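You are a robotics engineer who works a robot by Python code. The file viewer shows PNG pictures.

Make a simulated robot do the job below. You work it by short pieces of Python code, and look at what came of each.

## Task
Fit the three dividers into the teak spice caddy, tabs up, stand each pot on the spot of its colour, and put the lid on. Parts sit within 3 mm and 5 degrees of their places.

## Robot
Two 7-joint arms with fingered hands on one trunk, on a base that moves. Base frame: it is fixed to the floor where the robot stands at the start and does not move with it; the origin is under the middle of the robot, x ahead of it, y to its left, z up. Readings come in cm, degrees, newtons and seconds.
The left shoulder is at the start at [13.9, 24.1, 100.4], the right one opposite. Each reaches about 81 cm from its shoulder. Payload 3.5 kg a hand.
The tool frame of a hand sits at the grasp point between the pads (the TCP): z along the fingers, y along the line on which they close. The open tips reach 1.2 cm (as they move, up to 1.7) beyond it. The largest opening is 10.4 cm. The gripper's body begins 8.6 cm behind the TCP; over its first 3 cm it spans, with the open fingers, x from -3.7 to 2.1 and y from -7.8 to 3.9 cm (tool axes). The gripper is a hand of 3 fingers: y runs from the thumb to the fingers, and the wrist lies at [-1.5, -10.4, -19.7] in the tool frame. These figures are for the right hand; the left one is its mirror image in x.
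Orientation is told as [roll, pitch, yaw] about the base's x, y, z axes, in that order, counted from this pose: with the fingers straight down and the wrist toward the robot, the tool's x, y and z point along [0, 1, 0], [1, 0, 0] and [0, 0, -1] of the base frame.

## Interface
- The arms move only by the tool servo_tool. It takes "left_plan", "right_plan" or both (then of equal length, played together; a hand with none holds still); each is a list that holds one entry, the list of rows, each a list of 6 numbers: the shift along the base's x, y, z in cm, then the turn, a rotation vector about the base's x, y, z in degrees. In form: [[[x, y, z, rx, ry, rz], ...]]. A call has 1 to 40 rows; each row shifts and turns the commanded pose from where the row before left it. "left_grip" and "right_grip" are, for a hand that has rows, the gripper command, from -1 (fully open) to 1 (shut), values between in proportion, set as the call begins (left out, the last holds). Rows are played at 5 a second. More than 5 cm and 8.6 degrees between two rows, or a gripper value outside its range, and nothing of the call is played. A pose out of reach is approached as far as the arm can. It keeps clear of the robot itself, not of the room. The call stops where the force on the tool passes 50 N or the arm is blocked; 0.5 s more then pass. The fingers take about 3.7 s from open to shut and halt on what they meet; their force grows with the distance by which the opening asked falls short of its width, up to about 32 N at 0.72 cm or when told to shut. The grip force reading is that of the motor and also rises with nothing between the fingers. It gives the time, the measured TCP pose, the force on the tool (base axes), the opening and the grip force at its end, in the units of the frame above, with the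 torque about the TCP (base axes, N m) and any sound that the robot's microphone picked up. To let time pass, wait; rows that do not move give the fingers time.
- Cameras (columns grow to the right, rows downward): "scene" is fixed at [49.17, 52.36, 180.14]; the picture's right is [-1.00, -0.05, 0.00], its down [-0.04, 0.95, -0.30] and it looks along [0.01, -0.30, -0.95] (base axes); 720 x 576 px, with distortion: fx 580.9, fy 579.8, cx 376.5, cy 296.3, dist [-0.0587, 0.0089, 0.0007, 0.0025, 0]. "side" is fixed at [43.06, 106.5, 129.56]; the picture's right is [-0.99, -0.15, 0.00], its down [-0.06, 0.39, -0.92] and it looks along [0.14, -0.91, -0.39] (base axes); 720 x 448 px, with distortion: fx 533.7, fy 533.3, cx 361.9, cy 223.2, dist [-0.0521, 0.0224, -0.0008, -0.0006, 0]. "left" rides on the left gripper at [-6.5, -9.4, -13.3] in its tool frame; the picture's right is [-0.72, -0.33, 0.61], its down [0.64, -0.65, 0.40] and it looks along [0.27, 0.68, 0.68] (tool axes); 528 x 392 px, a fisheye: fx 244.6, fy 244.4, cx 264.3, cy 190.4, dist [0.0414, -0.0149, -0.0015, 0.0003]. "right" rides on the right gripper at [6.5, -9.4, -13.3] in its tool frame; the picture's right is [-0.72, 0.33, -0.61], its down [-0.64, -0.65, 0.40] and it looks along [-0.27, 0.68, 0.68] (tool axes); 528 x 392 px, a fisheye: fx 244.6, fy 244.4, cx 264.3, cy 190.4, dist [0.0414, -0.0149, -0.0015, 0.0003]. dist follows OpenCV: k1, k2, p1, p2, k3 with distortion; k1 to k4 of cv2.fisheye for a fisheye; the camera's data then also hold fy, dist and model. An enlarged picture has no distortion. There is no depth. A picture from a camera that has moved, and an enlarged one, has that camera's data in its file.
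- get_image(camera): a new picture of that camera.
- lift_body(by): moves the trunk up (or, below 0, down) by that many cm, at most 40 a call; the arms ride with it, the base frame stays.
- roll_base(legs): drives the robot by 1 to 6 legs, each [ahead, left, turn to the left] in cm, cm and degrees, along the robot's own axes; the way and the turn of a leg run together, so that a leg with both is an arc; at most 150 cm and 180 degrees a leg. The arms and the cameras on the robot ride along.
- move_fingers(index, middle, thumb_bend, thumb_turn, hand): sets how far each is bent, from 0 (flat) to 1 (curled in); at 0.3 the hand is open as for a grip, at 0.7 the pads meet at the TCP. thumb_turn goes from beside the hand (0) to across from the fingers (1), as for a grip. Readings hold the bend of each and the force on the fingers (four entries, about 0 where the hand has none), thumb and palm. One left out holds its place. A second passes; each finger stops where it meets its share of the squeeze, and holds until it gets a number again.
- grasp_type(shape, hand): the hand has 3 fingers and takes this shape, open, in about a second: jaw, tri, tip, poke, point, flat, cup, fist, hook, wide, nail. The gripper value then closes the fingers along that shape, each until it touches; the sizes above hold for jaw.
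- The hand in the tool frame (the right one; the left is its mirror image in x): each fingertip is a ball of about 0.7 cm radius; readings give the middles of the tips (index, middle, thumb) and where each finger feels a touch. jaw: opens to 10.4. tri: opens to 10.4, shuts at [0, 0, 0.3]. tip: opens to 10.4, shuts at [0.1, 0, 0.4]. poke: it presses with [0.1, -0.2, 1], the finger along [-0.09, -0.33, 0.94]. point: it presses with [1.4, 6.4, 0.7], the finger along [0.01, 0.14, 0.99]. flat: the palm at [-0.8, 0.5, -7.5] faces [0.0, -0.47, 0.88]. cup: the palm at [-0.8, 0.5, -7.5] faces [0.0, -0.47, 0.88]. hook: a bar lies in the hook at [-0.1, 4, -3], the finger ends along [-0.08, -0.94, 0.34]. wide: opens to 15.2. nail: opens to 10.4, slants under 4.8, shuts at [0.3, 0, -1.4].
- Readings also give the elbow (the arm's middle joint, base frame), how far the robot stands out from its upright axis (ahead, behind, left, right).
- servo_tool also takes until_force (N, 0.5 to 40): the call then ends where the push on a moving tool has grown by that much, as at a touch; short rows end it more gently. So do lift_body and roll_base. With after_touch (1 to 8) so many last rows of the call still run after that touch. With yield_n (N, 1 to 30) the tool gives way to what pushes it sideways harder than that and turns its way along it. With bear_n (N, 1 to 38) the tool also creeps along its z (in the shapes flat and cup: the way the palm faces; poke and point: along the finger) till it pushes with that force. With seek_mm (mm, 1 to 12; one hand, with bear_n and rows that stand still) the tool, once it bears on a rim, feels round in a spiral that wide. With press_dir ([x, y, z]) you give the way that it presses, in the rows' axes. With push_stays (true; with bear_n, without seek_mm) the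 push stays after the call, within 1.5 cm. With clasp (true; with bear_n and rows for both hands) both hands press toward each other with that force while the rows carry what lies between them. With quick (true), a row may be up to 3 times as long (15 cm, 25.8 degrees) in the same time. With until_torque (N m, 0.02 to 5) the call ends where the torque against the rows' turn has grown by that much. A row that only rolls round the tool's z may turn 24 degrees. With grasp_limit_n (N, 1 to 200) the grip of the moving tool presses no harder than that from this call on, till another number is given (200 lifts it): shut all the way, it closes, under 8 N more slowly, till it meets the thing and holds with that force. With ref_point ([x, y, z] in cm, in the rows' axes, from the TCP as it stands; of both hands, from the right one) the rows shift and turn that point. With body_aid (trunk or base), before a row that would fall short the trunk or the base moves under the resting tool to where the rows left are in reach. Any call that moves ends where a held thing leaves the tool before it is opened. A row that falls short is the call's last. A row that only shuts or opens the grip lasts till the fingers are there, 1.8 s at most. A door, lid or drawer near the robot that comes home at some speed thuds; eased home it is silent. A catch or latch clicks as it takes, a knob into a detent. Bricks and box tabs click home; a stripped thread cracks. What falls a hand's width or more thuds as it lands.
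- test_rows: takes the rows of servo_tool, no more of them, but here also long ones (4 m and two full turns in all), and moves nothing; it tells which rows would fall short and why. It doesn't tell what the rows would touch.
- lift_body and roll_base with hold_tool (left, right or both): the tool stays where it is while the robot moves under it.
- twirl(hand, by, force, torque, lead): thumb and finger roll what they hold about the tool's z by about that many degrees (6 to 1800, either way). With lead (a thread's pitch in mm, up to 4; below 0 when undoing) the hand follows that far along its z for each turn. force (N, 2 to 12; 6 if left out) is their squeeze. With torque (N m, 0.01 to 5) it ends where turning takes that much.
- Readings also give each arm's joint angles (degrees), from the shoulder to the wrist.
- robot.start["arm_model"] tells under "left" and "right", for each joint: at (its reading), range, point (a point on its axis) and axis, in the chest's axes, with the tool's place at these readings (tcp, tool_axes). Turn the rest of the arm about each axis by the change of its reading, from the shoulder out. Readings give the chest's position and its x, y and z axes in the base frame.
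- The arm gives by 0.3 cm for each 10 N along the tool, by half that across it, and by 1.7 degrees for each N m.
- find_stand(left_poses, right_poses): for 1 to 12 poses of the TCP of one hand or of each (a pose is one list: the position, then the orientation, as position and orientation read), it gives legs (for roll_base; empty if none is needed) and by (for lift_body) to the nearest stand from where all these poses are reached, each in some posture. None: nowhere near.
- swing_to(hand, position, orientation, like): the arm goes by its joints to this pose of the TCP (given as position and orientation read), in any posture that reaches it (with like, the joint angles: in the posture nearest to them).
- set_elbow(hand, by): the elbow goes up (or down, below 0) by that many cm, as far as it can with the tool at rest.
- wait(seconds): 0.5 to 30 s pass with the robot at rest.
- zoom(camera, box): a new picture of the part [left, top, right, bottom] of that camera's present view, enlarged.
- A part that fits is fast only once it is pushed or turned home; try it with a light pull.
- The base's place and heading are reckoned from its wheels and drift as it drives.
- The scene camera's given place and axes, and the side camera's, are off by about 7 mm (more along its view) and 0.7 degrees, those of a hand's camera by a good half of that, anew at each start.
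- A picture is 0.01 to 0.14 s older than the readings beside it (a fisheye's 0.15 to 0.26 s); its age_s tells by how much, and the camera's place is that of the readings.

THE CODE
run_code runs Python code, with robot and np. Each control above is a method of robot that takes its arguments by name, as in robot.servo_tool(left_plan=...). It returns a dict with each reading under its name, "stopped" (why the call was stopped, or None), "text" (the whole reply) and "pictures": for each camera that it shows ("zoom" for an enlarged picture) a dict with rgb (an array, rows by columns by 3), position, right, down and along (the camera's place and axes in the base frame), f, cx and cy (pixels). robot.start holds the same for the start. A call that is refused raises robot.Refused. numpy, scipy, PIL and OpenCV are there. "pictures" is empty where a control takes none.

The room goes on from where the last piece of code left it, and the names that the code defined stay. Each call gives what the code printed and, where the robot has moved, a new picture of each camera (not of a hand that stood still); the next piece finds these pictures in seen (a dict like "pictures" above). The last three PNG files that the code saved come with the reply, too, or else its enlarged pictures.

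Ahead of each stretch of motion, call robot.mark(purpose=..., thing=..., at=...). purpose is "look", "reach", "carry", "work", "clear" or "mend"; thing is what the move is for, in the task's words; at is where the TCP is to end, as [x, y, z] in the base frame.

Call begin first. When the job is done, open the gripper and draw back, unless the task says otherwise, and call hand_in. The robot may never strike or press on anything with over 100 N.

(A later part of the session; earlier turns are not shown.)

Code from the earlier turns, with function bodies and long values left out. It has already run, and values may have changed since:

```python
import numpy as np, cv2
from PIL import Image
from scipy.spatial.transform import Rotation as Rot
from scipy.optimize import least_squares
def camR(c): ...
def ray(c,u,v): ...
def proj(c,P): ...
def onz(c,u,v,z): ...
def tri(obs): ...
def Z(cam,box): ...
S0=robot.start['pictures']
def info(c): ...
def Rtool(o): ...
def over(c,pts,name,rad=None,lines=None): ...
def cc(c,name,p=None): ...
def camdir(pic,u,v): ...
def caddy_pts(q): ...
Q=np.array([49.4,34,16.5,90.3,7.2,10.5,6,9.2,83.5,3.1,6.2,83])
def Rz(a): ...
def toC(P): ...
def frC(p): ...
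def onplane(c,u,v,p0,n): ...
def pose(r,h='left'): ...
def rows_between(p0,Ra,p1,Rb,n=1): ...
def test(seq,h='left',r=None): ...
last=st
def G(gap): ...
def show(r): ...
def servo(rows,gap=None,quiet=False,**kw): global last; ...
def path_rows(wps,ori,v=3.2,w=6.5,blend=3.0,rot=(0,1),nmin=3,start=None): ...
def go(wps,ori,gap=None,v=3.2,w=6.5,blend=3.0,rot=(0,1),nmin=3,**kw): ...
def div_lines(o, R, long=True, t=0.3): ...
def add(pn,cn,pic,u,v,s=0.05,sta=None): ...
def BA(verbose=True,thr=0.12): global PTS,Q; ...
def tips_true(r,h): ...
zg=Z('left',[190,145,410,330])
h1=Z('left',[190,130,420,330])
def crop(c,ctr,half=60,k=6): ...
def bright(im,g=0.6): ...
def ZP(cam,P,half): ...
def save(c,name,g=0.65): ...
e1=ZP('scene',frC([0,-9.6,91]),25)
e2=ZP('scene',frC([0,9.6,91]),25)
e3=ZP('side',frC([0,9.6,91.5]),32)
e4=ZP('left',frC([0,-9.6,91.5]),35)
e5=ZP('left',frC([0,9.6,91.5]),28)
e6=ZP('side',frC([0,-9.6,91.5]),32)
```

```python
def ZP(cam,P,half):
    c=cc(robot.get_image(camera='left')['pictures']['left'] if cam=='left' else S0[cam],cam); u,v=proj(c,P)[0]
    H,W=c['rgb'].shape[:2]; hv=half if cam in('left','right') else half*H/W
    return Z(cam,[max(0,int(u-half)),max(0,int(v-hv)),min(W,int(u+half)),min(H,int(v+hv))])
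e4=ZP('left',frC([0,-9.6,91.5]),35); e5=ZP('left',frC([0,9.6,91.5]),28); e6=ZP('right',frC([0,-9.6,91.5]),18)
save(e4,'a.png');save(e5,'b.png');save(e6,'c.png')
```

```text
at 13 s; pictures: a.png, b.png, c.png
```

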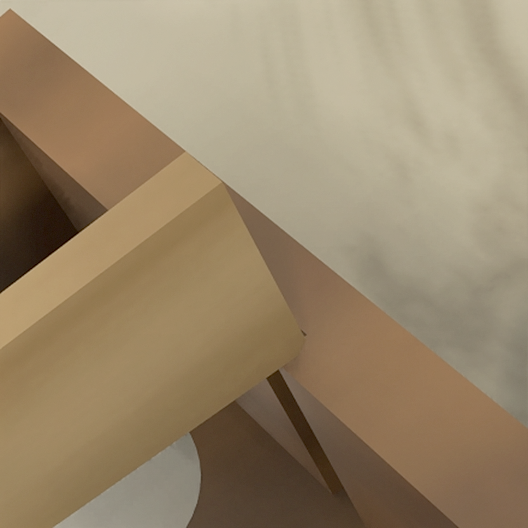

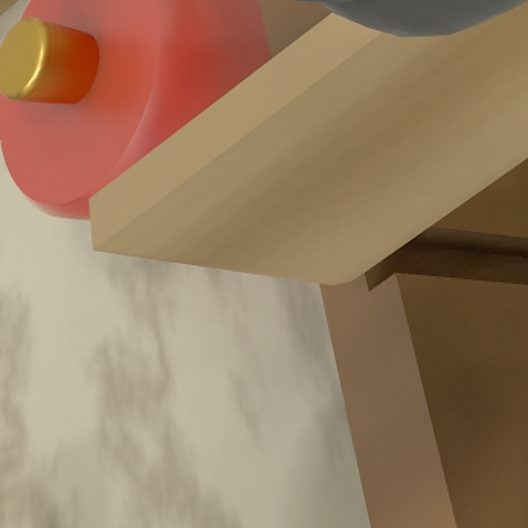

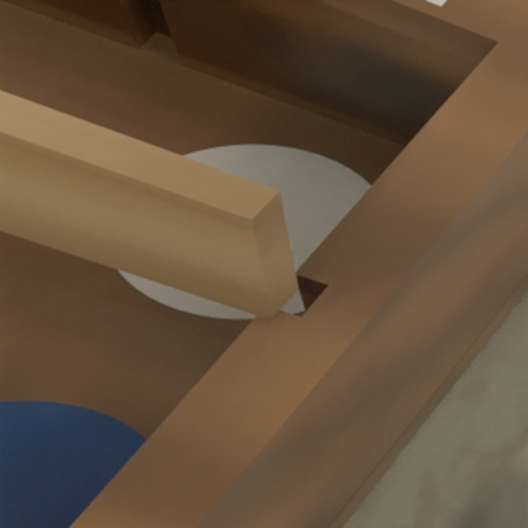

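```python
def relfit(views,x0):
    # views: (pic,cam,[(caddy pt,u,v)],[(part pt,u,v)]); returns part pose in the caddy frame
    V=[]
    for pic,cam,ref,ob in views:
        c=cc(pic,cam)
        if ref:
            sh=[]
            for P,u,v in ref:
                o,d=ray(c,u,v); e=frC(P)-o; sh.append(e-d*(e@d))
            c['position']=c['position']+np.mean(sh,0); print(cam,'ref shift',np.mean(sh,0))
        V+=[(np.array(P,float),)+ray(c,u,v) for P,u,v in ob]
    def res(x):
        R=Rot.from_rotvec(np.radians(x[3:])).as_matrix(); r=[]
        for P,o,d in V:
            e=frC(x[:3]+R@P)-o; r.append(e-d*(e@d))
        return np.concatenate(r)
    s=least_squares(res,np.array(x0,float)); print('pose',np.round(s.x,3).tolist(),'res',np.linalg.norm(s.fun.reshape(-1,3),axis=1)); return s.x
zt=Q[3];g=.34;L=9.66
x=relfit([
(e1,'scene',[((g,-L,zt),340.5,328.5)],[((.3,-9.6,0),352.5,219),((-.3,-9.6,0),406.5,206)]),
(e4,'left',[((-g,-L,zt),307,336)],[((.3,-9.6,0),186,151),((-.3,-9.6,0),223,181),((-.3,-9.6,-3.65),305,337)]),
(e6,'right',[((g,-L,zt),328,285),((-g,-L,zt),301,315)],[((.3,-9.6,0),278,191),((-.3,-9.6,0),252,220),((-.3,-9.6,-3.65),274,314)]),
(e2,'scene',[((g,L,zt),344,315),((-g,L,zt),407,299)],[((.3,9.6,0),339,279),((-.3,9.6,0),397,264),((.3,9.6,-3.65),347,311),((-.3,9.6,-3.65),403,297)]),
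(e3,'side',[((g,L,zt),331,337),((-g,L,zt),387,333)],[((.3,9.6,0),332,23),((-.3,9.6,0),383.5,19),((.3,9.6,-3.65),336,294),((-.3,9.6,-3.65),384,291)]),
(e5,'left',[((-g,L,zt),370,291)],[((.3,9.6,0),89,199),((-.3,9.6,0),93,249),((-.3,9.6,-3.65),333,285)])],[0,0,94.2,0,0,0])
print(toC(last['left_position']))
```

```text
scene ref shift [-0.04  0.01 -0.  ]
left ref shift [0.05 0.15 0.03]
right ref shift [-0.05  0.01 -0.01]
scene ref shift [ 0.02 -0.03  0.  ]
side ref shift [ 0.03 -0.    0.01]
left ref shift [0.09 0.   0.02]
pose [-0.003, 0.066, 94.415, 0.071, 2.752, -1.197] res [0.01 0.01 0.05 0.06 0.   0.03 0.02 0.03 0.   0.01 0.02 0.02 0.05 0.05 0.07 0.09 0.07 0.06 0.06]
[ 0.13 -0.1  94.93]
at 13 s; pictures: none, as the robot has not moved
```

```python
def corr(x,tgt,tgtrot=(0,0,0)):
    # shift and turn of the TCP that bring a part at pose x (caddy frame) to tgt
    Rc=Rz(Q[2]); dR=Rot.from_rotvec(np.radians(tgtrot)).as_matrix()@Rot.from_rotvec(np.radians(x[3:])).as_matrix().T
    p=toC(last['left_position']); p2=np.array(tgt)+dR@(p-x[:3])
    return np.r_[Rc@(p2-p),Rc@np.degrees(Rot.from_matrix(dR).as_rotvec())]
d=corr(np.array([0,0.066,94.415,0.07,2.6,-1.2]),[0,0,94.2]);print(d)
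servo([d/3]*3)
e1=ZP('scene',frC([0,-9.6,91]),25); e2=ZP('scene',frC([0,9.6,91]),25); e3=ZP('side',frC([0,9.6,91.5]),32)
e4=ZP('left',frC([0,-9.6,91.5]),35); e5=ZP('left',frC([0,9.6,91.5]),28); e6=ZP('right',frC([0,-9.6,91.5]),18)
save(e1,'a.png');save(e2,'b.png');save(e3,'c.png')
```

```text
[-0.   -0.07 -0.21  0.68 -2.51  1.2 ]
t 14.1 stopped: None
  position [49.03, 33.7, 94.7]
  orientation [-0.4, -2.9, 18.0]
  wrist_force [-0.8, 0.8, -0.1]
  wrist_torque [0.0, 0.02, 0.02]
  finger_gap 0.17
  finger_force 16.1
  fingertips [[-0.63, 0.65, 0.43], [1.1, 0.82, 0.28], [-0.07, -0.85, 0.23]]
  finger forces [10.0, 4.6, 0.0, 0.0, 14.8, 0.0]
  joint angles [21.4, 121.8, 15.8, 133.2, 86.2, -64.7, 74.6]
  elbow [16.18, 49.36, 117.25]
 + left_touch [[-0.58, 0.32, 0.43], [1.07, 0.33, 0.22], [0.02, -0.36, 0.33]]
 + left joints allow a turn about the tool's z of [220.0, -110.0]
at 14 s; pictures: scene, side, a.png, b.png, c.png
```

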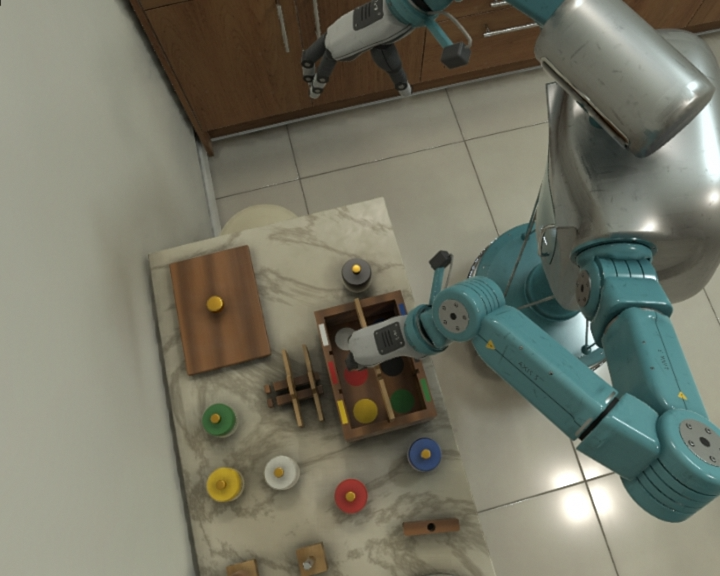

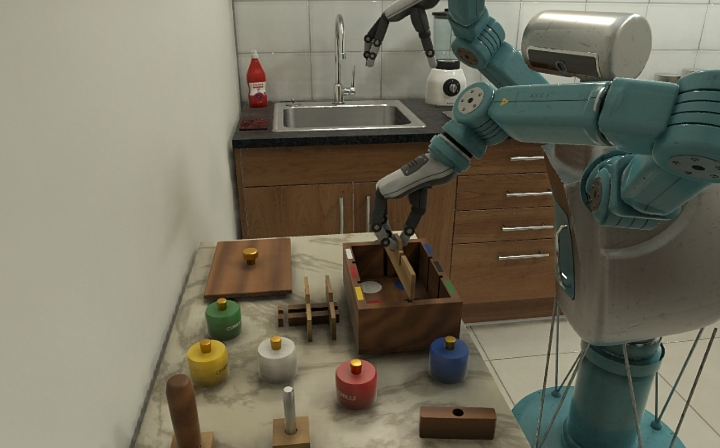

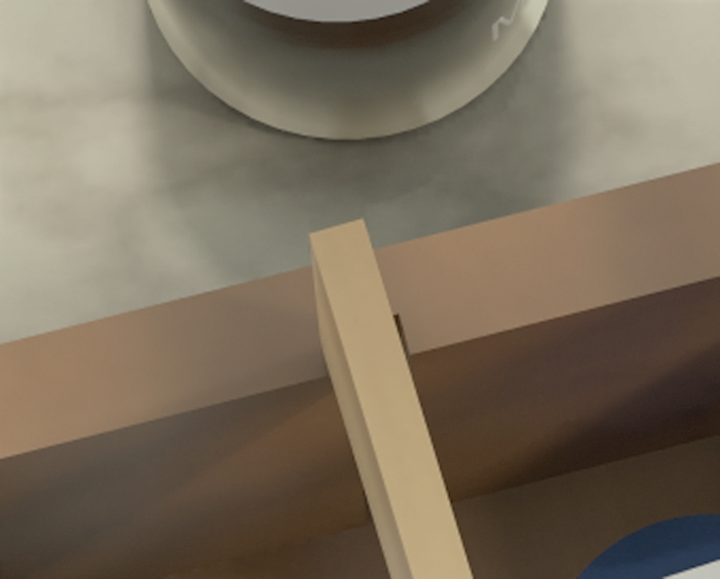

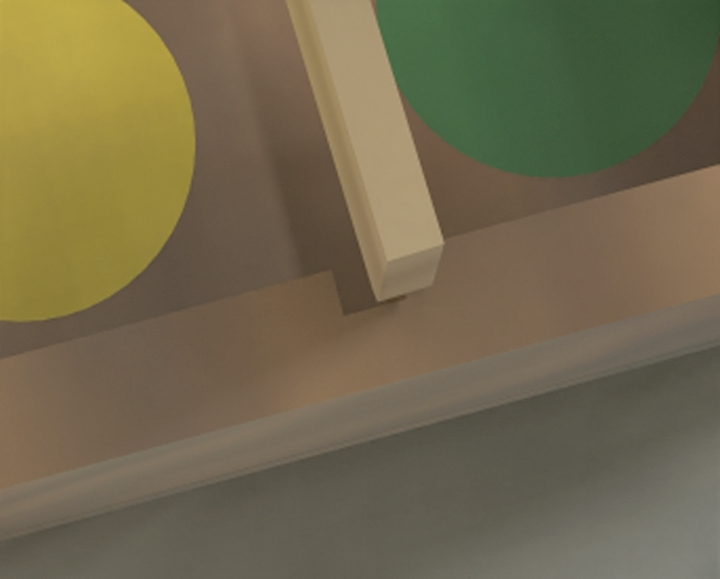

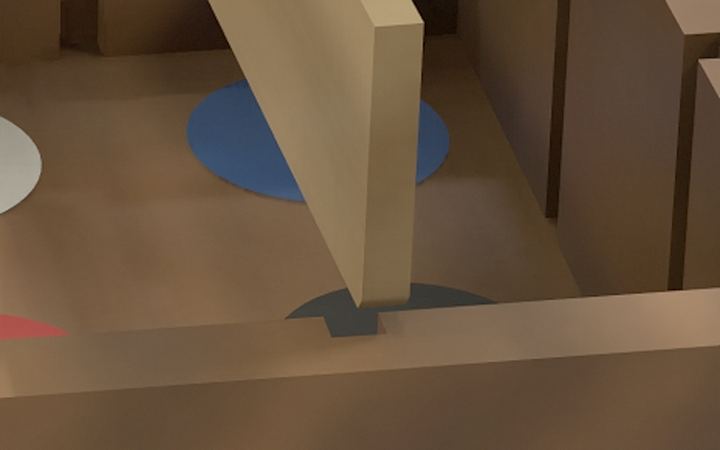

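```python
save(e4,'a.png');save(e5,'b.png');save(e6,'c.png')
```

```text
at 14 s; pictures: a.png, b.png, c.png
```

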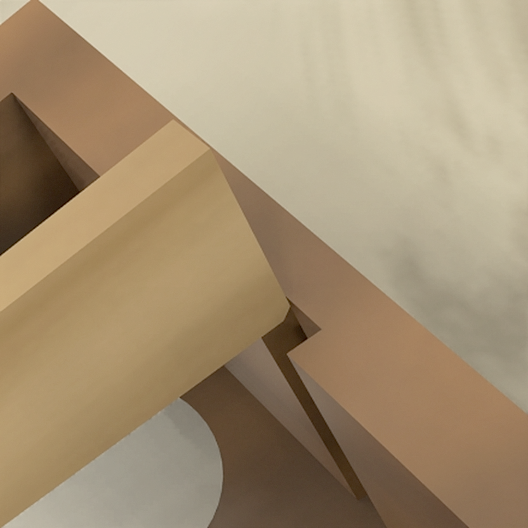

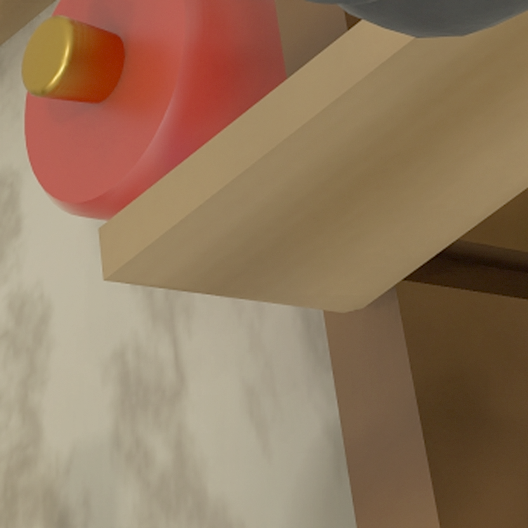

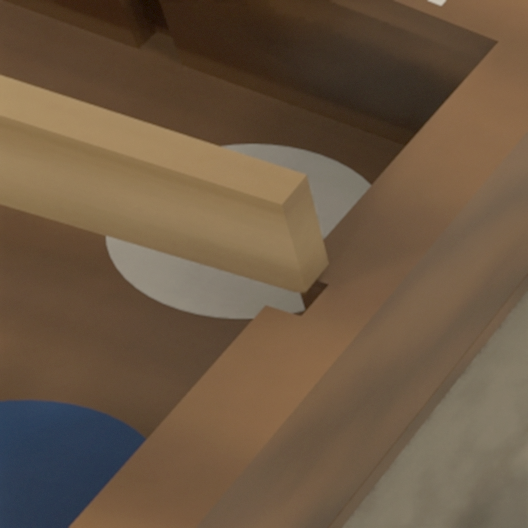

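```python
x=relfit([
(e1,'scene',[((-g,-L,zt),399,314.5)],[((.3,-9.6,0),309.5,234),((-.3,-9.6,0),363,219)]),
(e4,'left',[((-g,-L,zt),322,330.5)],[((.3,-9.6,0),174,120),((-.3,-9.6,0),211,149),((-.3,-9.6,-3.65),289,302)]),
(e6,'right',[((g,-L,zt),328,285),((-g,-L,zt),301,315)],[((.3,-9.6,0),306,175),((-.3,-9.6,0),283,205),((-.3,-9.6,-3.65),305,293)]),
(e2,'scene',[((g,L,zt),344,315),((-g,L,zt),407,299)],[((.3,9.6,0),386,261),((-.3,9.6,0),444,243),((.3,9.6,-3.65),377,301),((-.3,9.6,-3.65),433,286)]),
(e3,'side',[((g,L,zt),331,337),((-g,L,zt),387,333)],[((.3,9.6,0),374,26),((-.3,9.6,0),423,23),((.3,9.6,-3.65),362,302),((-.3,9.6,-3.65),410,298)]),
],[0,0,94.2,0,0,0])
h1b=Z('left',[190,130,420,330])
print(h1['f'],h1b['f'],h1['cx'],h1b['cx'])
a=cv2.cvtColor(h1['rgb'],cv2.COLOR_RGB2GRAY);b=cv2.cvtColor(h1b['rgb'],cv2.COLOR_RGB2GRAY)
Image.fromarray(bright(np.dstack([a,b,b]))).resize((1056,1056),Image.LANCZOS).save('a.png')
```

```text
scene ref shift [-0.04 -0.   -0.  ]
left ref shift [0.03 0.33 0.02]
right ref shift [-0.05 -0.   -0.01]
scene ref shift [ 0.02 -0.03  0.  ]
side ref shift [ 0.03 -0.    0.01]
pose [-0.024, -0.0, 94.203, 0.382, -0.085, 1.815] res [0.01 0.01 0.06 0.05 0.02 0.02 0.01 0.06 0.01 0.02 0.03 0.04 0.08 0.07 0.09 0.09]
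449.6 449.6 156.2 156.2
at 14 s; pictures: a.png
```

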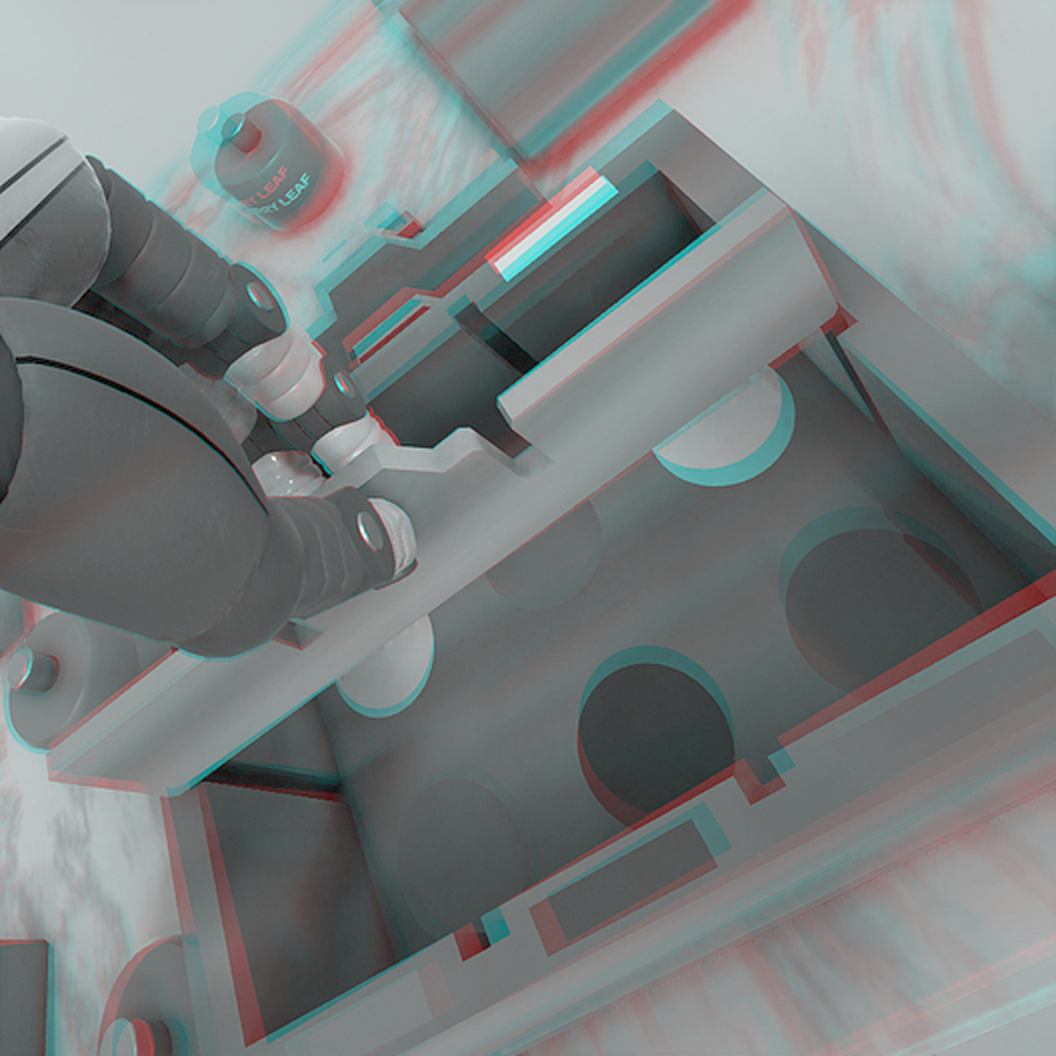

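```python
def warp_to(a,b):
    k=b['f']/a['f']; M=np.array([[k,0,b['cx']-k*a['cx']],[0,k,b['cy']-k*a['cy']]])
    return cv2.warpAffine(np.ascontiguousarray(a['rgb']),M,b['rgb'].shape[1::-1],flags=cv2.INTER_CUBIC)
def diff(a,b,name):
    A=cv2.cvtColor(warp_to(a,b),cv2.COLOR_RGB2GRAY);B=cv2.cvtColor(b['rgb'],cv2.COLOR_RGB2GRAY)
    Image.fromarray(bright(np.dstack([A,B,B]))).resize((B.shape[1]*2,B.shape[0]*2),Image.LANCZOS).save(name)
diff(zg,h1,'a.png')
last=robot.wait(seconds=1.0);show(last)
h1c=Z('left',[190,130,420,330]);diff(h1b,h1c,'b.png')
e2=ZP('scene',frC([0,9.6,91]),25);save(e2,'c.png')
```

```text
t 15.1 stopped: None
  position [49.03, 33.69, 94.69]
  orientation [-0.4, -2.8, 18.0]
  wrist_force [0.0, 0.0, 0.2]
  wrist_torque [-0.01, -0.02, -0.02]
  finger_gap 0.17
  finger_force 15.6
  fingertips [[-0.63, 0.65, 0.43], [1.1, 0.82, 0.28], [-0.07, -0.85, 0.23]]
  finger forces [10.0, 4.7, 0.1, 0.1, 14.7, 0.1]
  joint angles [21.4, 121.8, 15.8, 133.2, 86.3, -64.7, 74.6]
  elbow [16.18, 49.36, 117.25]
 + left_mean force [0.1, -0.21, -0.42]
 + left_touch [[-0.61, 0.27, 0.43], [1.17, 0.36, 0.38], [0.01, -0.24, 0.26]]
 + right_mean force [0.03, -0.26, 0.09]
at 15 s; pictures: scene, side, a.png, b.png, c.png
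```

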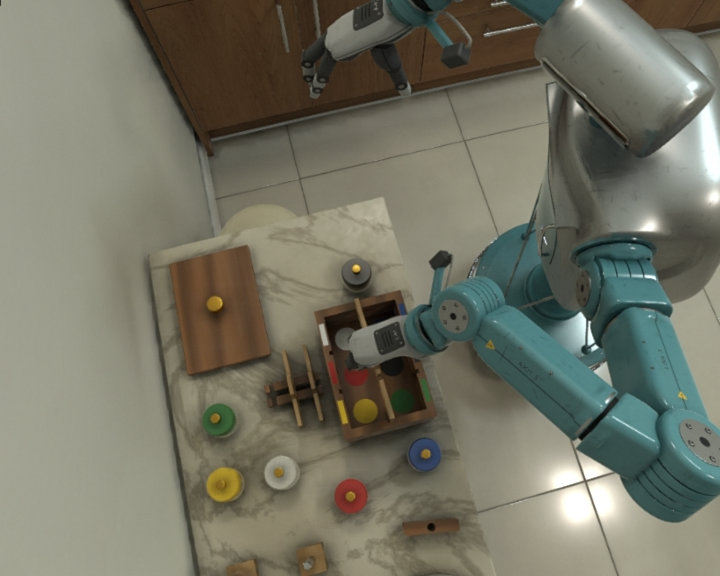

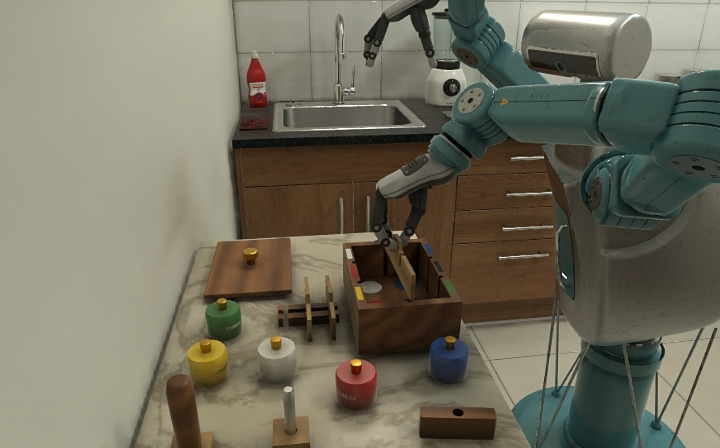

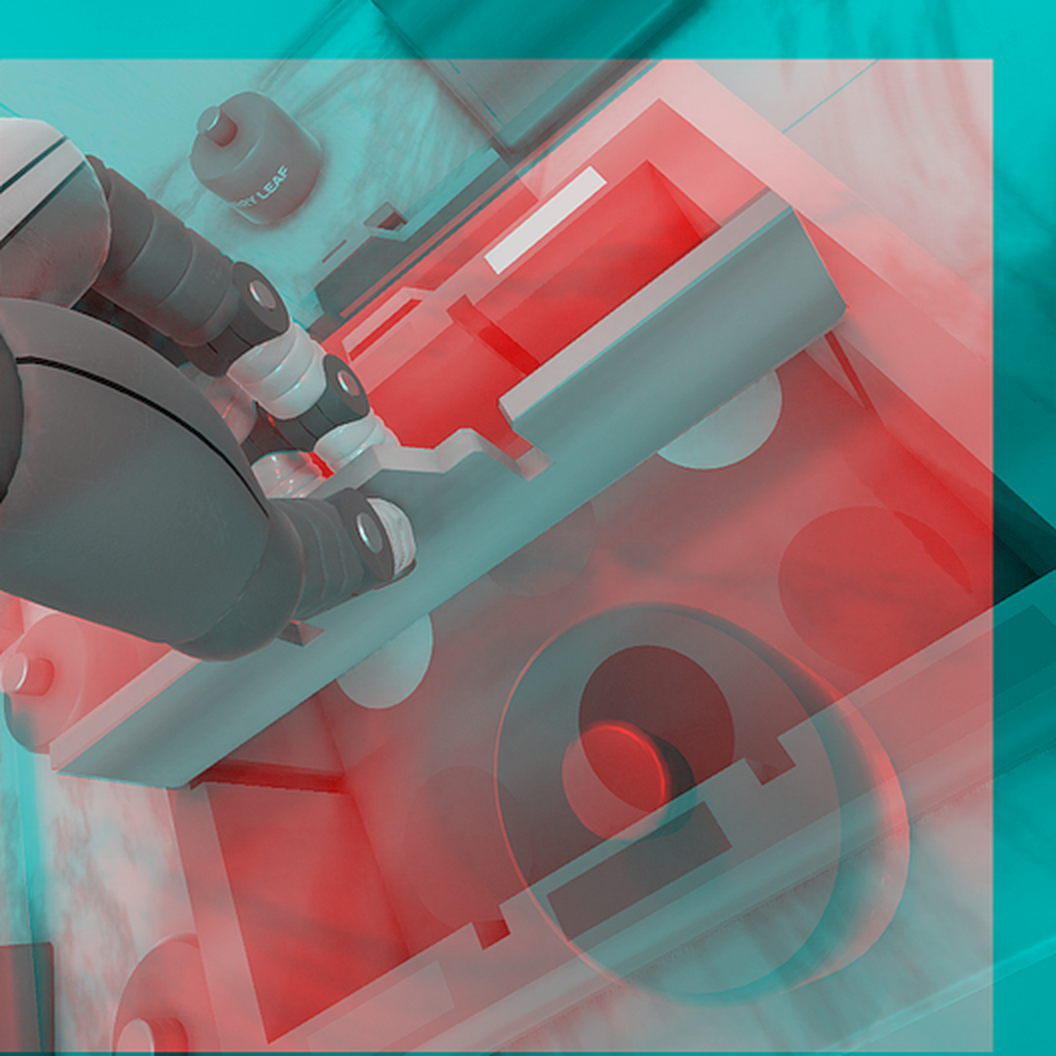

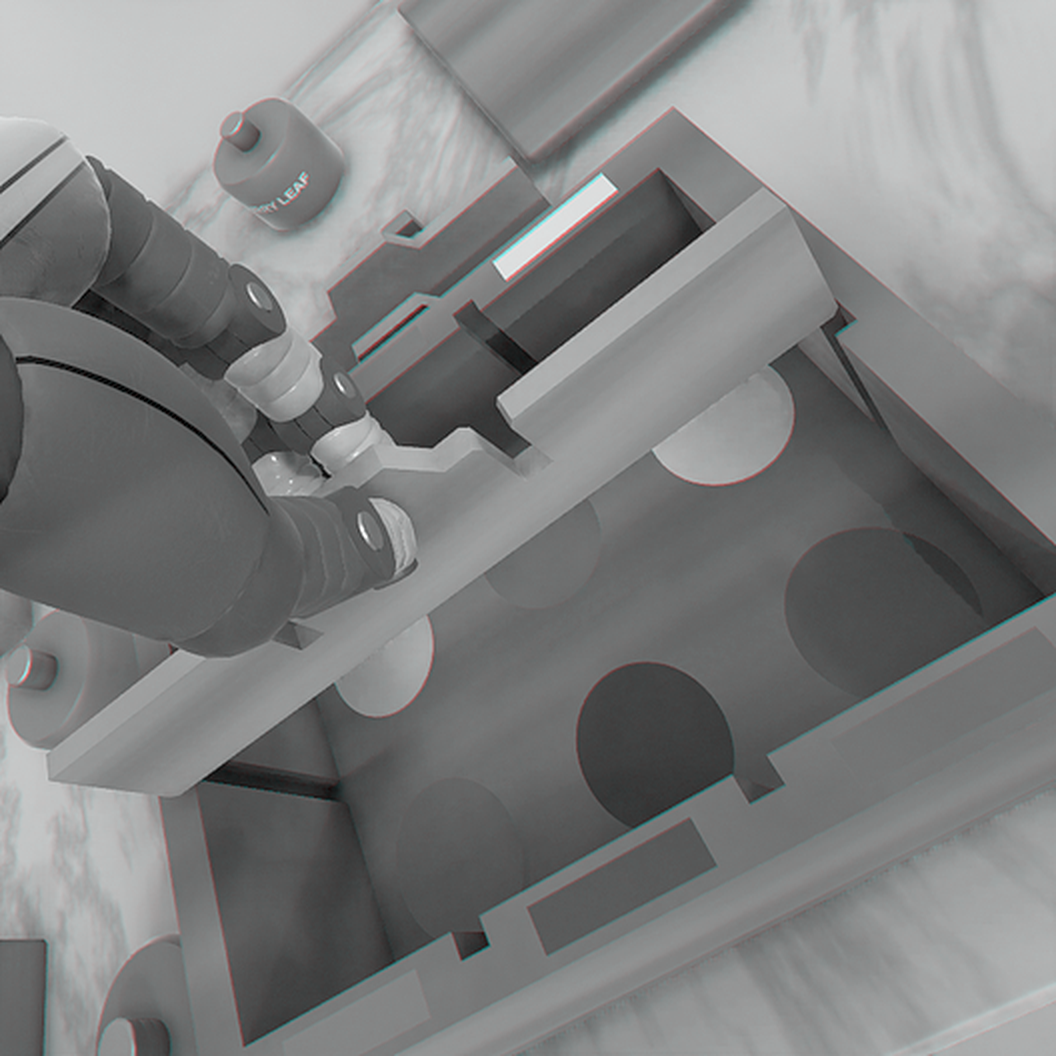

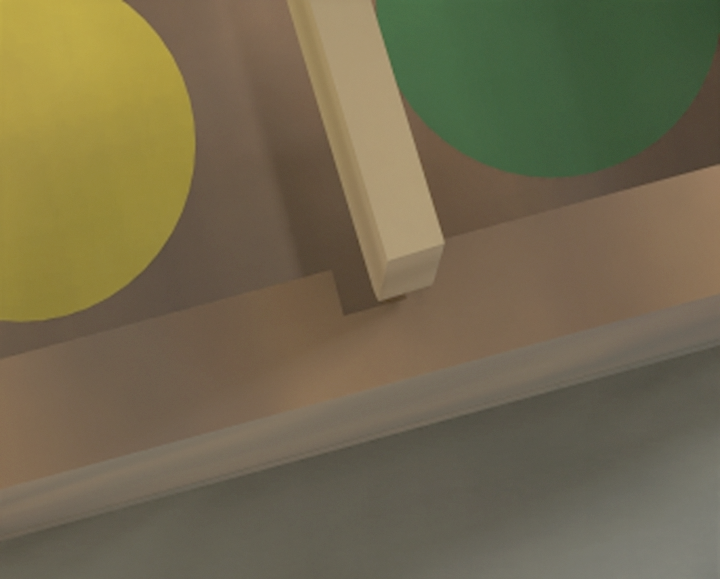

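```python
d=corr(np.array([-0.024,0,94.2,0.3,0,1.6]),[0,0,94.15]);print(d)
servo([d/3]*3)
def views_long():
    global e1,e2,e3,e4,e5,e6
    e1=ZP('scene',frC([0,-9.6,91]),25); e2=ZP('scene',frC([0,9.6,91]),25); e3=ZP('side',frC([0,9.6,91.5]),32)
    e4=ZP('left',frC([0,-9.6,91.5]),35); e5=ZP('left',frC([0,9.6,91.5]),28); e6=ZP('right',frC([0,-9.6,91.5]),18)
    Image.fromarray(bright(np.hstack([e1['rgb'],e2['rgb']]))).save('a.png');save(e3,'b.png')
    Image.fromarray(bright(np.hstack([e4['rgb'],e6['rgb']]))).save('c.png')
views_long()
```

```text
[ 0.02  0.01 -0.05 -0.29 -0.09 -1.6 ]
t 16.0 stopped: None
  position [49.04, 33.64, 94.75]
  orientation [-0.3, -2.8, 16.4]
  wrist_force [-0.4, 0.3, -0.9]
  wrist_torque [-0.03, 0.04, -0.02]
  finger_gap 0.17
  finger_force 16.1
  fingertips [[-0.63, 0.65, 0.43], [1.1, 0.82, 0.28], [-0.07, -0.85, 0.23]]
  finger forces [10.0, 4.8, 0.1, 0.0, 14.7, 0.1]
  joint angles [22.0, 121.0, 15.6, 133.1, 86.5, -64.3, 72.3]
  elbow [15.93, 49.61, 116.66]
 + left_touch [[-0.65, 0.3, 0.37], [1.04, 0.27, 0.23], [0.07, -0.32, 0.27]]
 + left joints allow a turn about the tool's z of [220.0, -120.0]
at 16 s; pictures: scene, side, a.png, b.png, c.png
```

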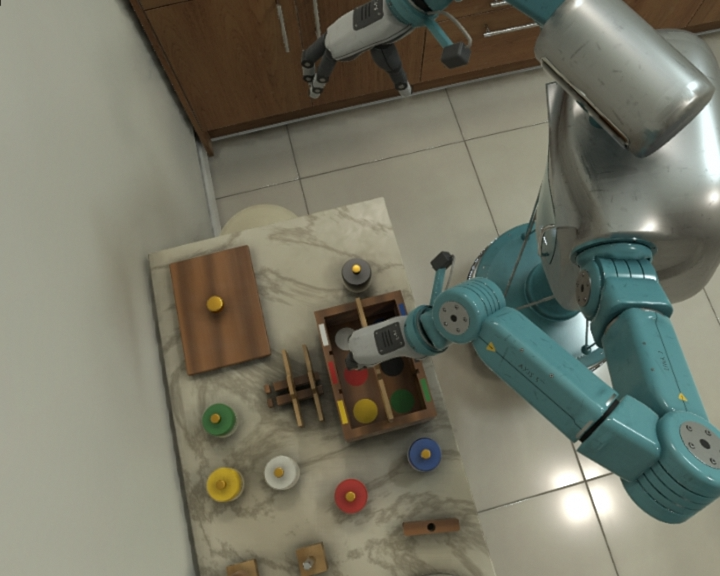

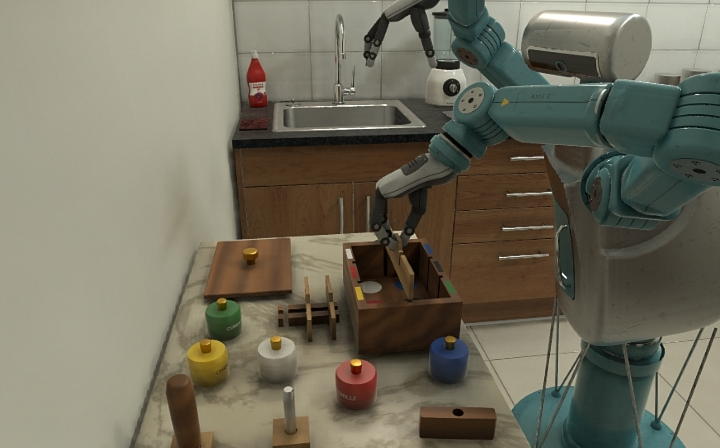

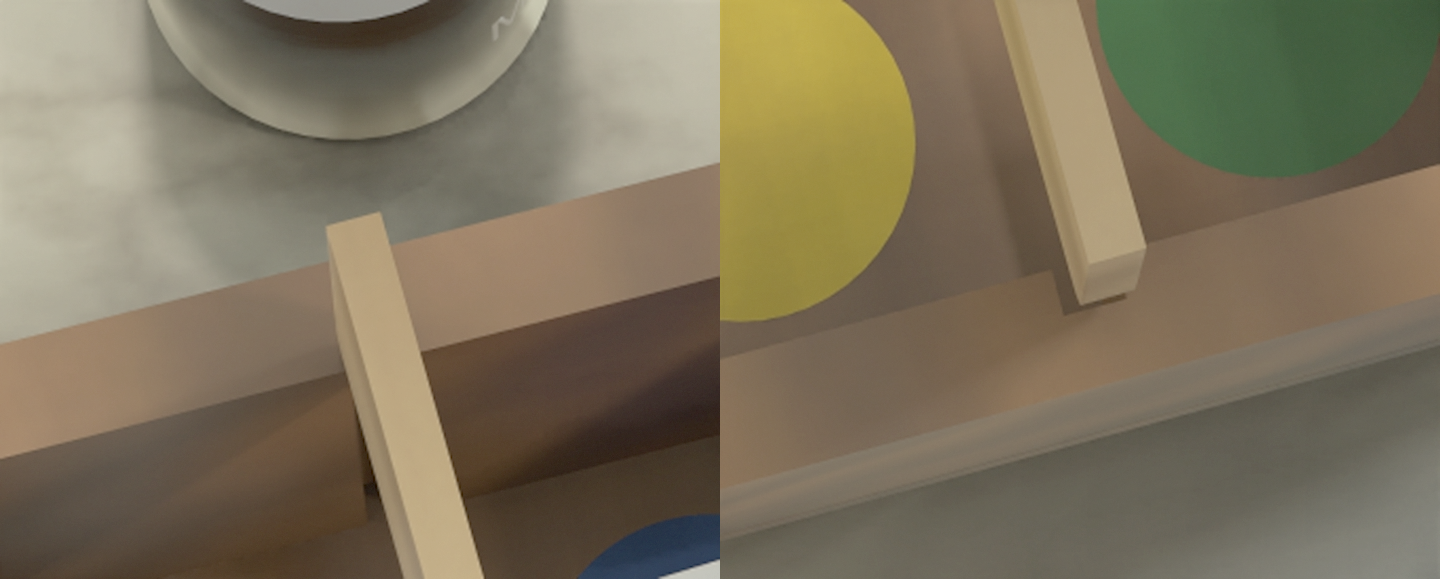

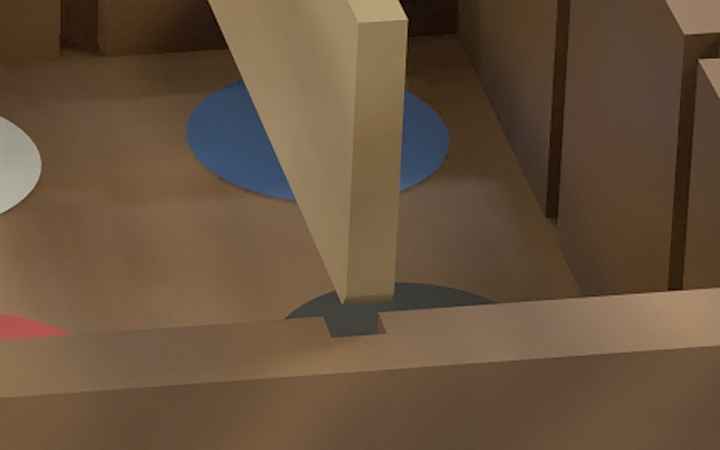

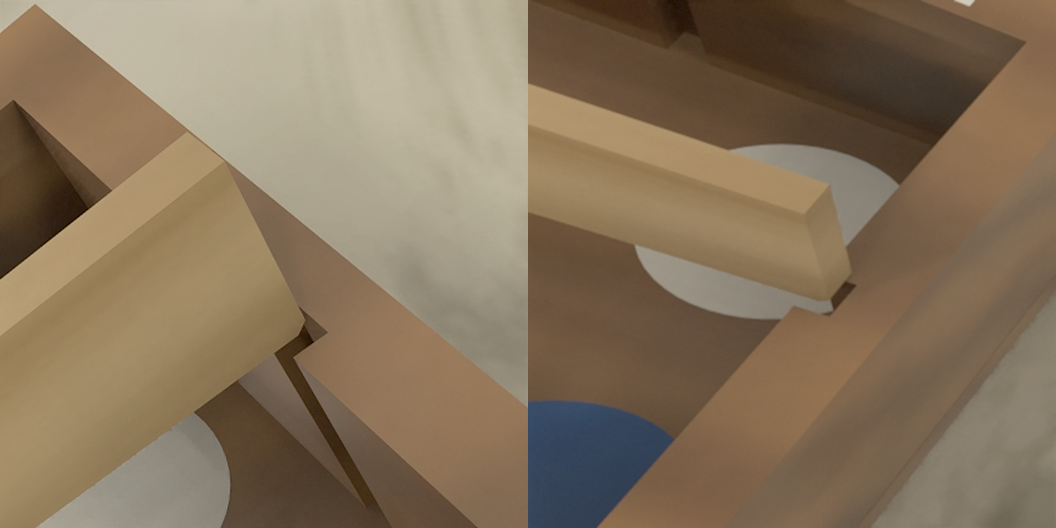

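```python
hb=-3.78
x=relfit([
(e1,'scene',[((-g,-L,zt),399,314.5)],[((.3,-9.6,0),326.5,227),((-.3,-9.6,0),380.5,212.5)]),
(e4,'left',[((-g,-L,zt),327,332.5)],[((.3,-9.6,0),186,131),((-.3,-9.6,0),223,161),((-.3,-9.6,hb),304,317)]),
(e6,'right',[((g,-L,zt),328,285),((-g,-L,zt),301,315)],[((.3,-9.6,0),300,183),((-.3,-9.6,0),276,213),((-.3,-9.6,hb),299,301)]),
(e2,'scene',[((g,L,zt),344,315),((-g,L,zt),407,299)],[((.3,9.6,0),368,264),((-.3,9.6,0),426,247),((.3,9.6,hb),361,304),((-.3,9.6,hb),416,290)]),
(e3,'side',[((g,L,zt),331,337),((-g,L,zt),387,333)],[((.3,9.6,0),358,23),((-.3,9.6,0),408,19),((.3,9.6,hb),346,297),((-.3,9.6,hb),395,294)]),
],[0,0,94.2,0,0,0])
x[3:5]=0
d=corr(x,[0,0,94.1]);print(d)
servo([d/2]*2);views_long()
```

```text
scene ref shift [-0.04 -0.   -0.  ]
left ref shift [0.09 0.32 0.05]
right ref shift [-0.04  0.   -0.01]
scene ref shift [ 0.02 -0.03  0.  ]
side ref shift [ 0.03 -0.    0.01]
pose [-0.023, -0.011, 94.285, 0.657, -0.195, 0.704] res [0.02 0.02 0.02 0.   0.03 0.01 0.02 0.03 0.01 0.01 0.   0.02 0.01 0.02 0.01 0.02]
[ 0.02  0.02 -0.19  0.    0.   -0.7 ]
t 16.6 stopped: None
  position [49.2, 33.75, 94.71]
  orientation [-0.4, -2.9, 15.9]
  wrist_force [0.4, 0.2, -0.1]
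  wrist_torque [-0.01, -0.01, 0.0]
  finger_gap 0.17
  finger_force 16.1
  fingertips [[-0.63, 0.65, 0.43], [1.1, 0.82, 0.28], [-0.07, -0.85, 0.23]]
  finger forces [10.0, 4.8, 0.0, 0.1, 14.6, 0.0]
  joint angles [22.2, 120.4, 15.1, 133.0, 86.2, -64.1, 71.5]
  elbow [15.59, 49.59, 116.23]
 + left_touch [[-0.66, 0.31, 0.34], [1.09, 0.33, 0.34], [0.03, -0.31, 0.29]]
 + left joints allow a turn about the tool's z of [220.0, -120.0]
at 17 s; pictures: scene, side, a.png, b.png, c.png
```

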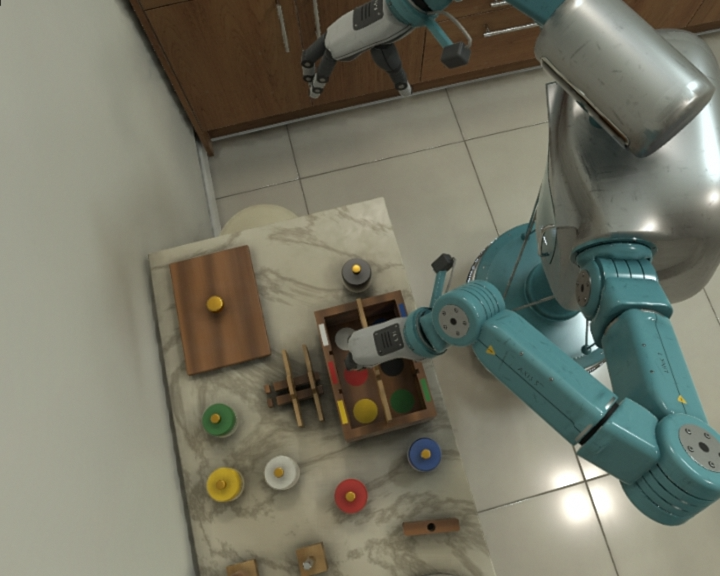

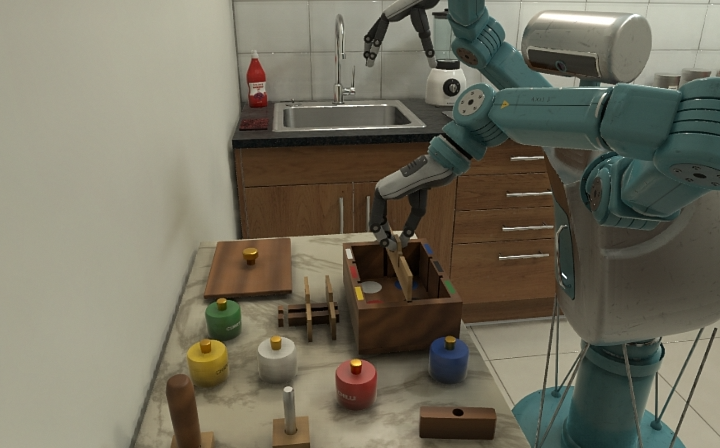

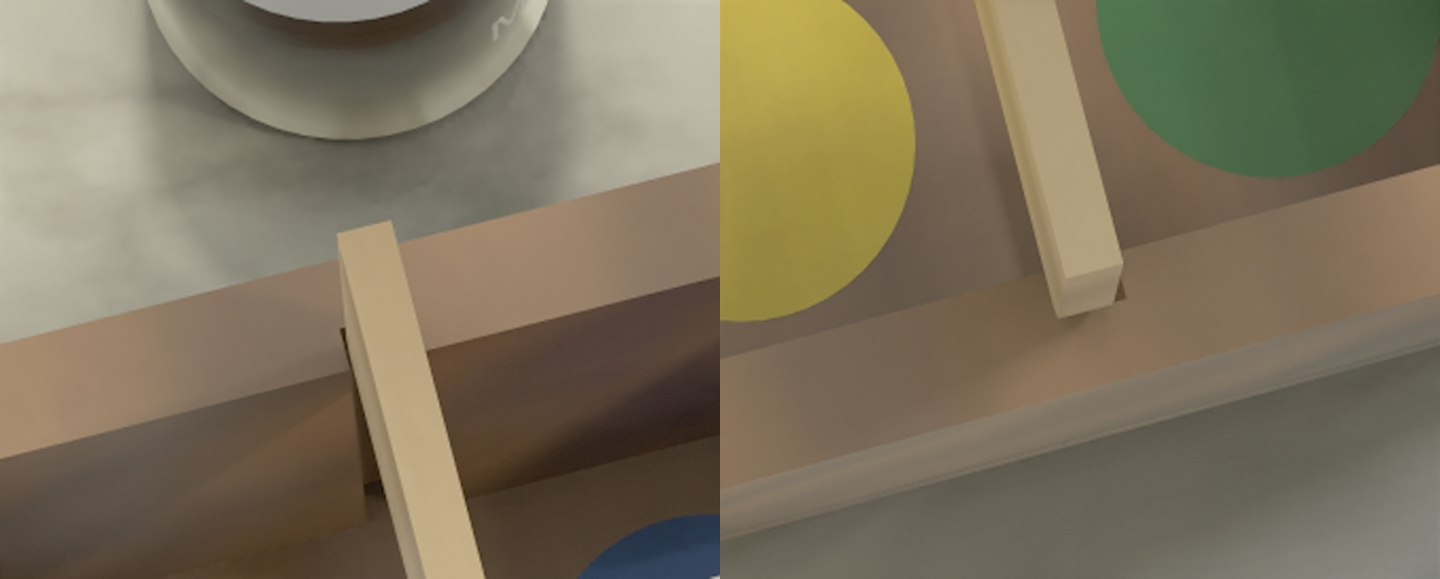

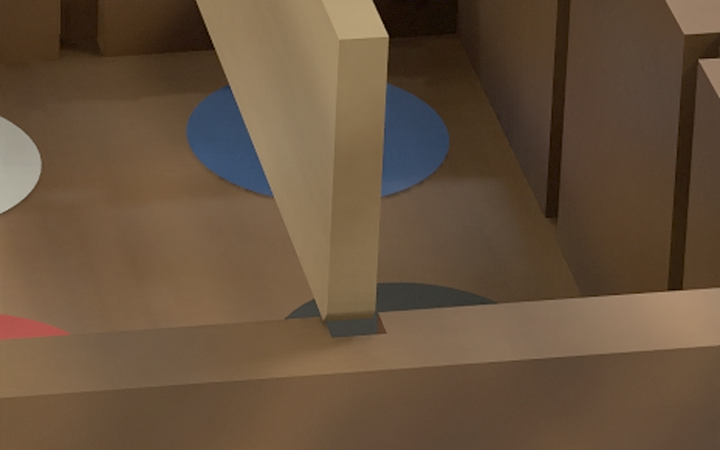

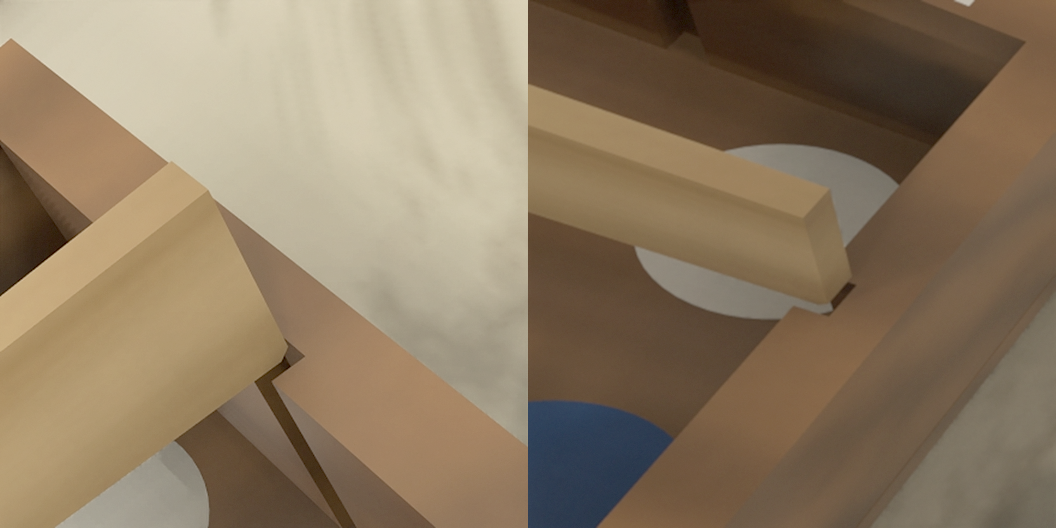

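```python
def cv(x,y,z,rx=0,ry=0,rz=0): return np.r_[Rz(Q[2])@np.array([x,y,z],float),Rz(Q[2])@np.array([rx,ry,rz],float)]
robot.mark(purpose='carry',thing='long divider',at=[49.1,33.7,88.0])
servo([cv(-0.01,-0.02,-0.06,0,0,0.2)]*2+[cv(0,0,-0.12)]*6,until_force=3)
views_long()
```

```text
t 18.5 stopped: None
  position [49.23, 33.65, 93.81]
  orientation [-0.2, -2.8, 16.4]
  wrist_force [-1.3, 0.3, -0.4]
  wrist_torque [-0.03, 0.01, 0.01]
  finger_gap 0.17
  finger_force 15.7
  fingertips [[-0.63, 0.65, 0.43], [1.1, 0.82, 0.28], [-0.07, -0.85, 0.23]]
  finger forces [9.8, 4.6, 0.0, 0.1, 14.9, 0.1]
  joint angles [20.8, 120.6, 14.9, 133.9, 84.3, -63.5, 73.8]
  elbow [16.26, 49.6, 116.16]
 + left_touch [[-0.58, 0.29, 0.41], [1.0, 0.35, 0.31], [-0.07, -0.28, 0.39]]
 + left joints allow a turn about the tool's z of [220.0, -120.0]
at 19 s; pictures: scene, left, side, a.png, b.png, c.png
```

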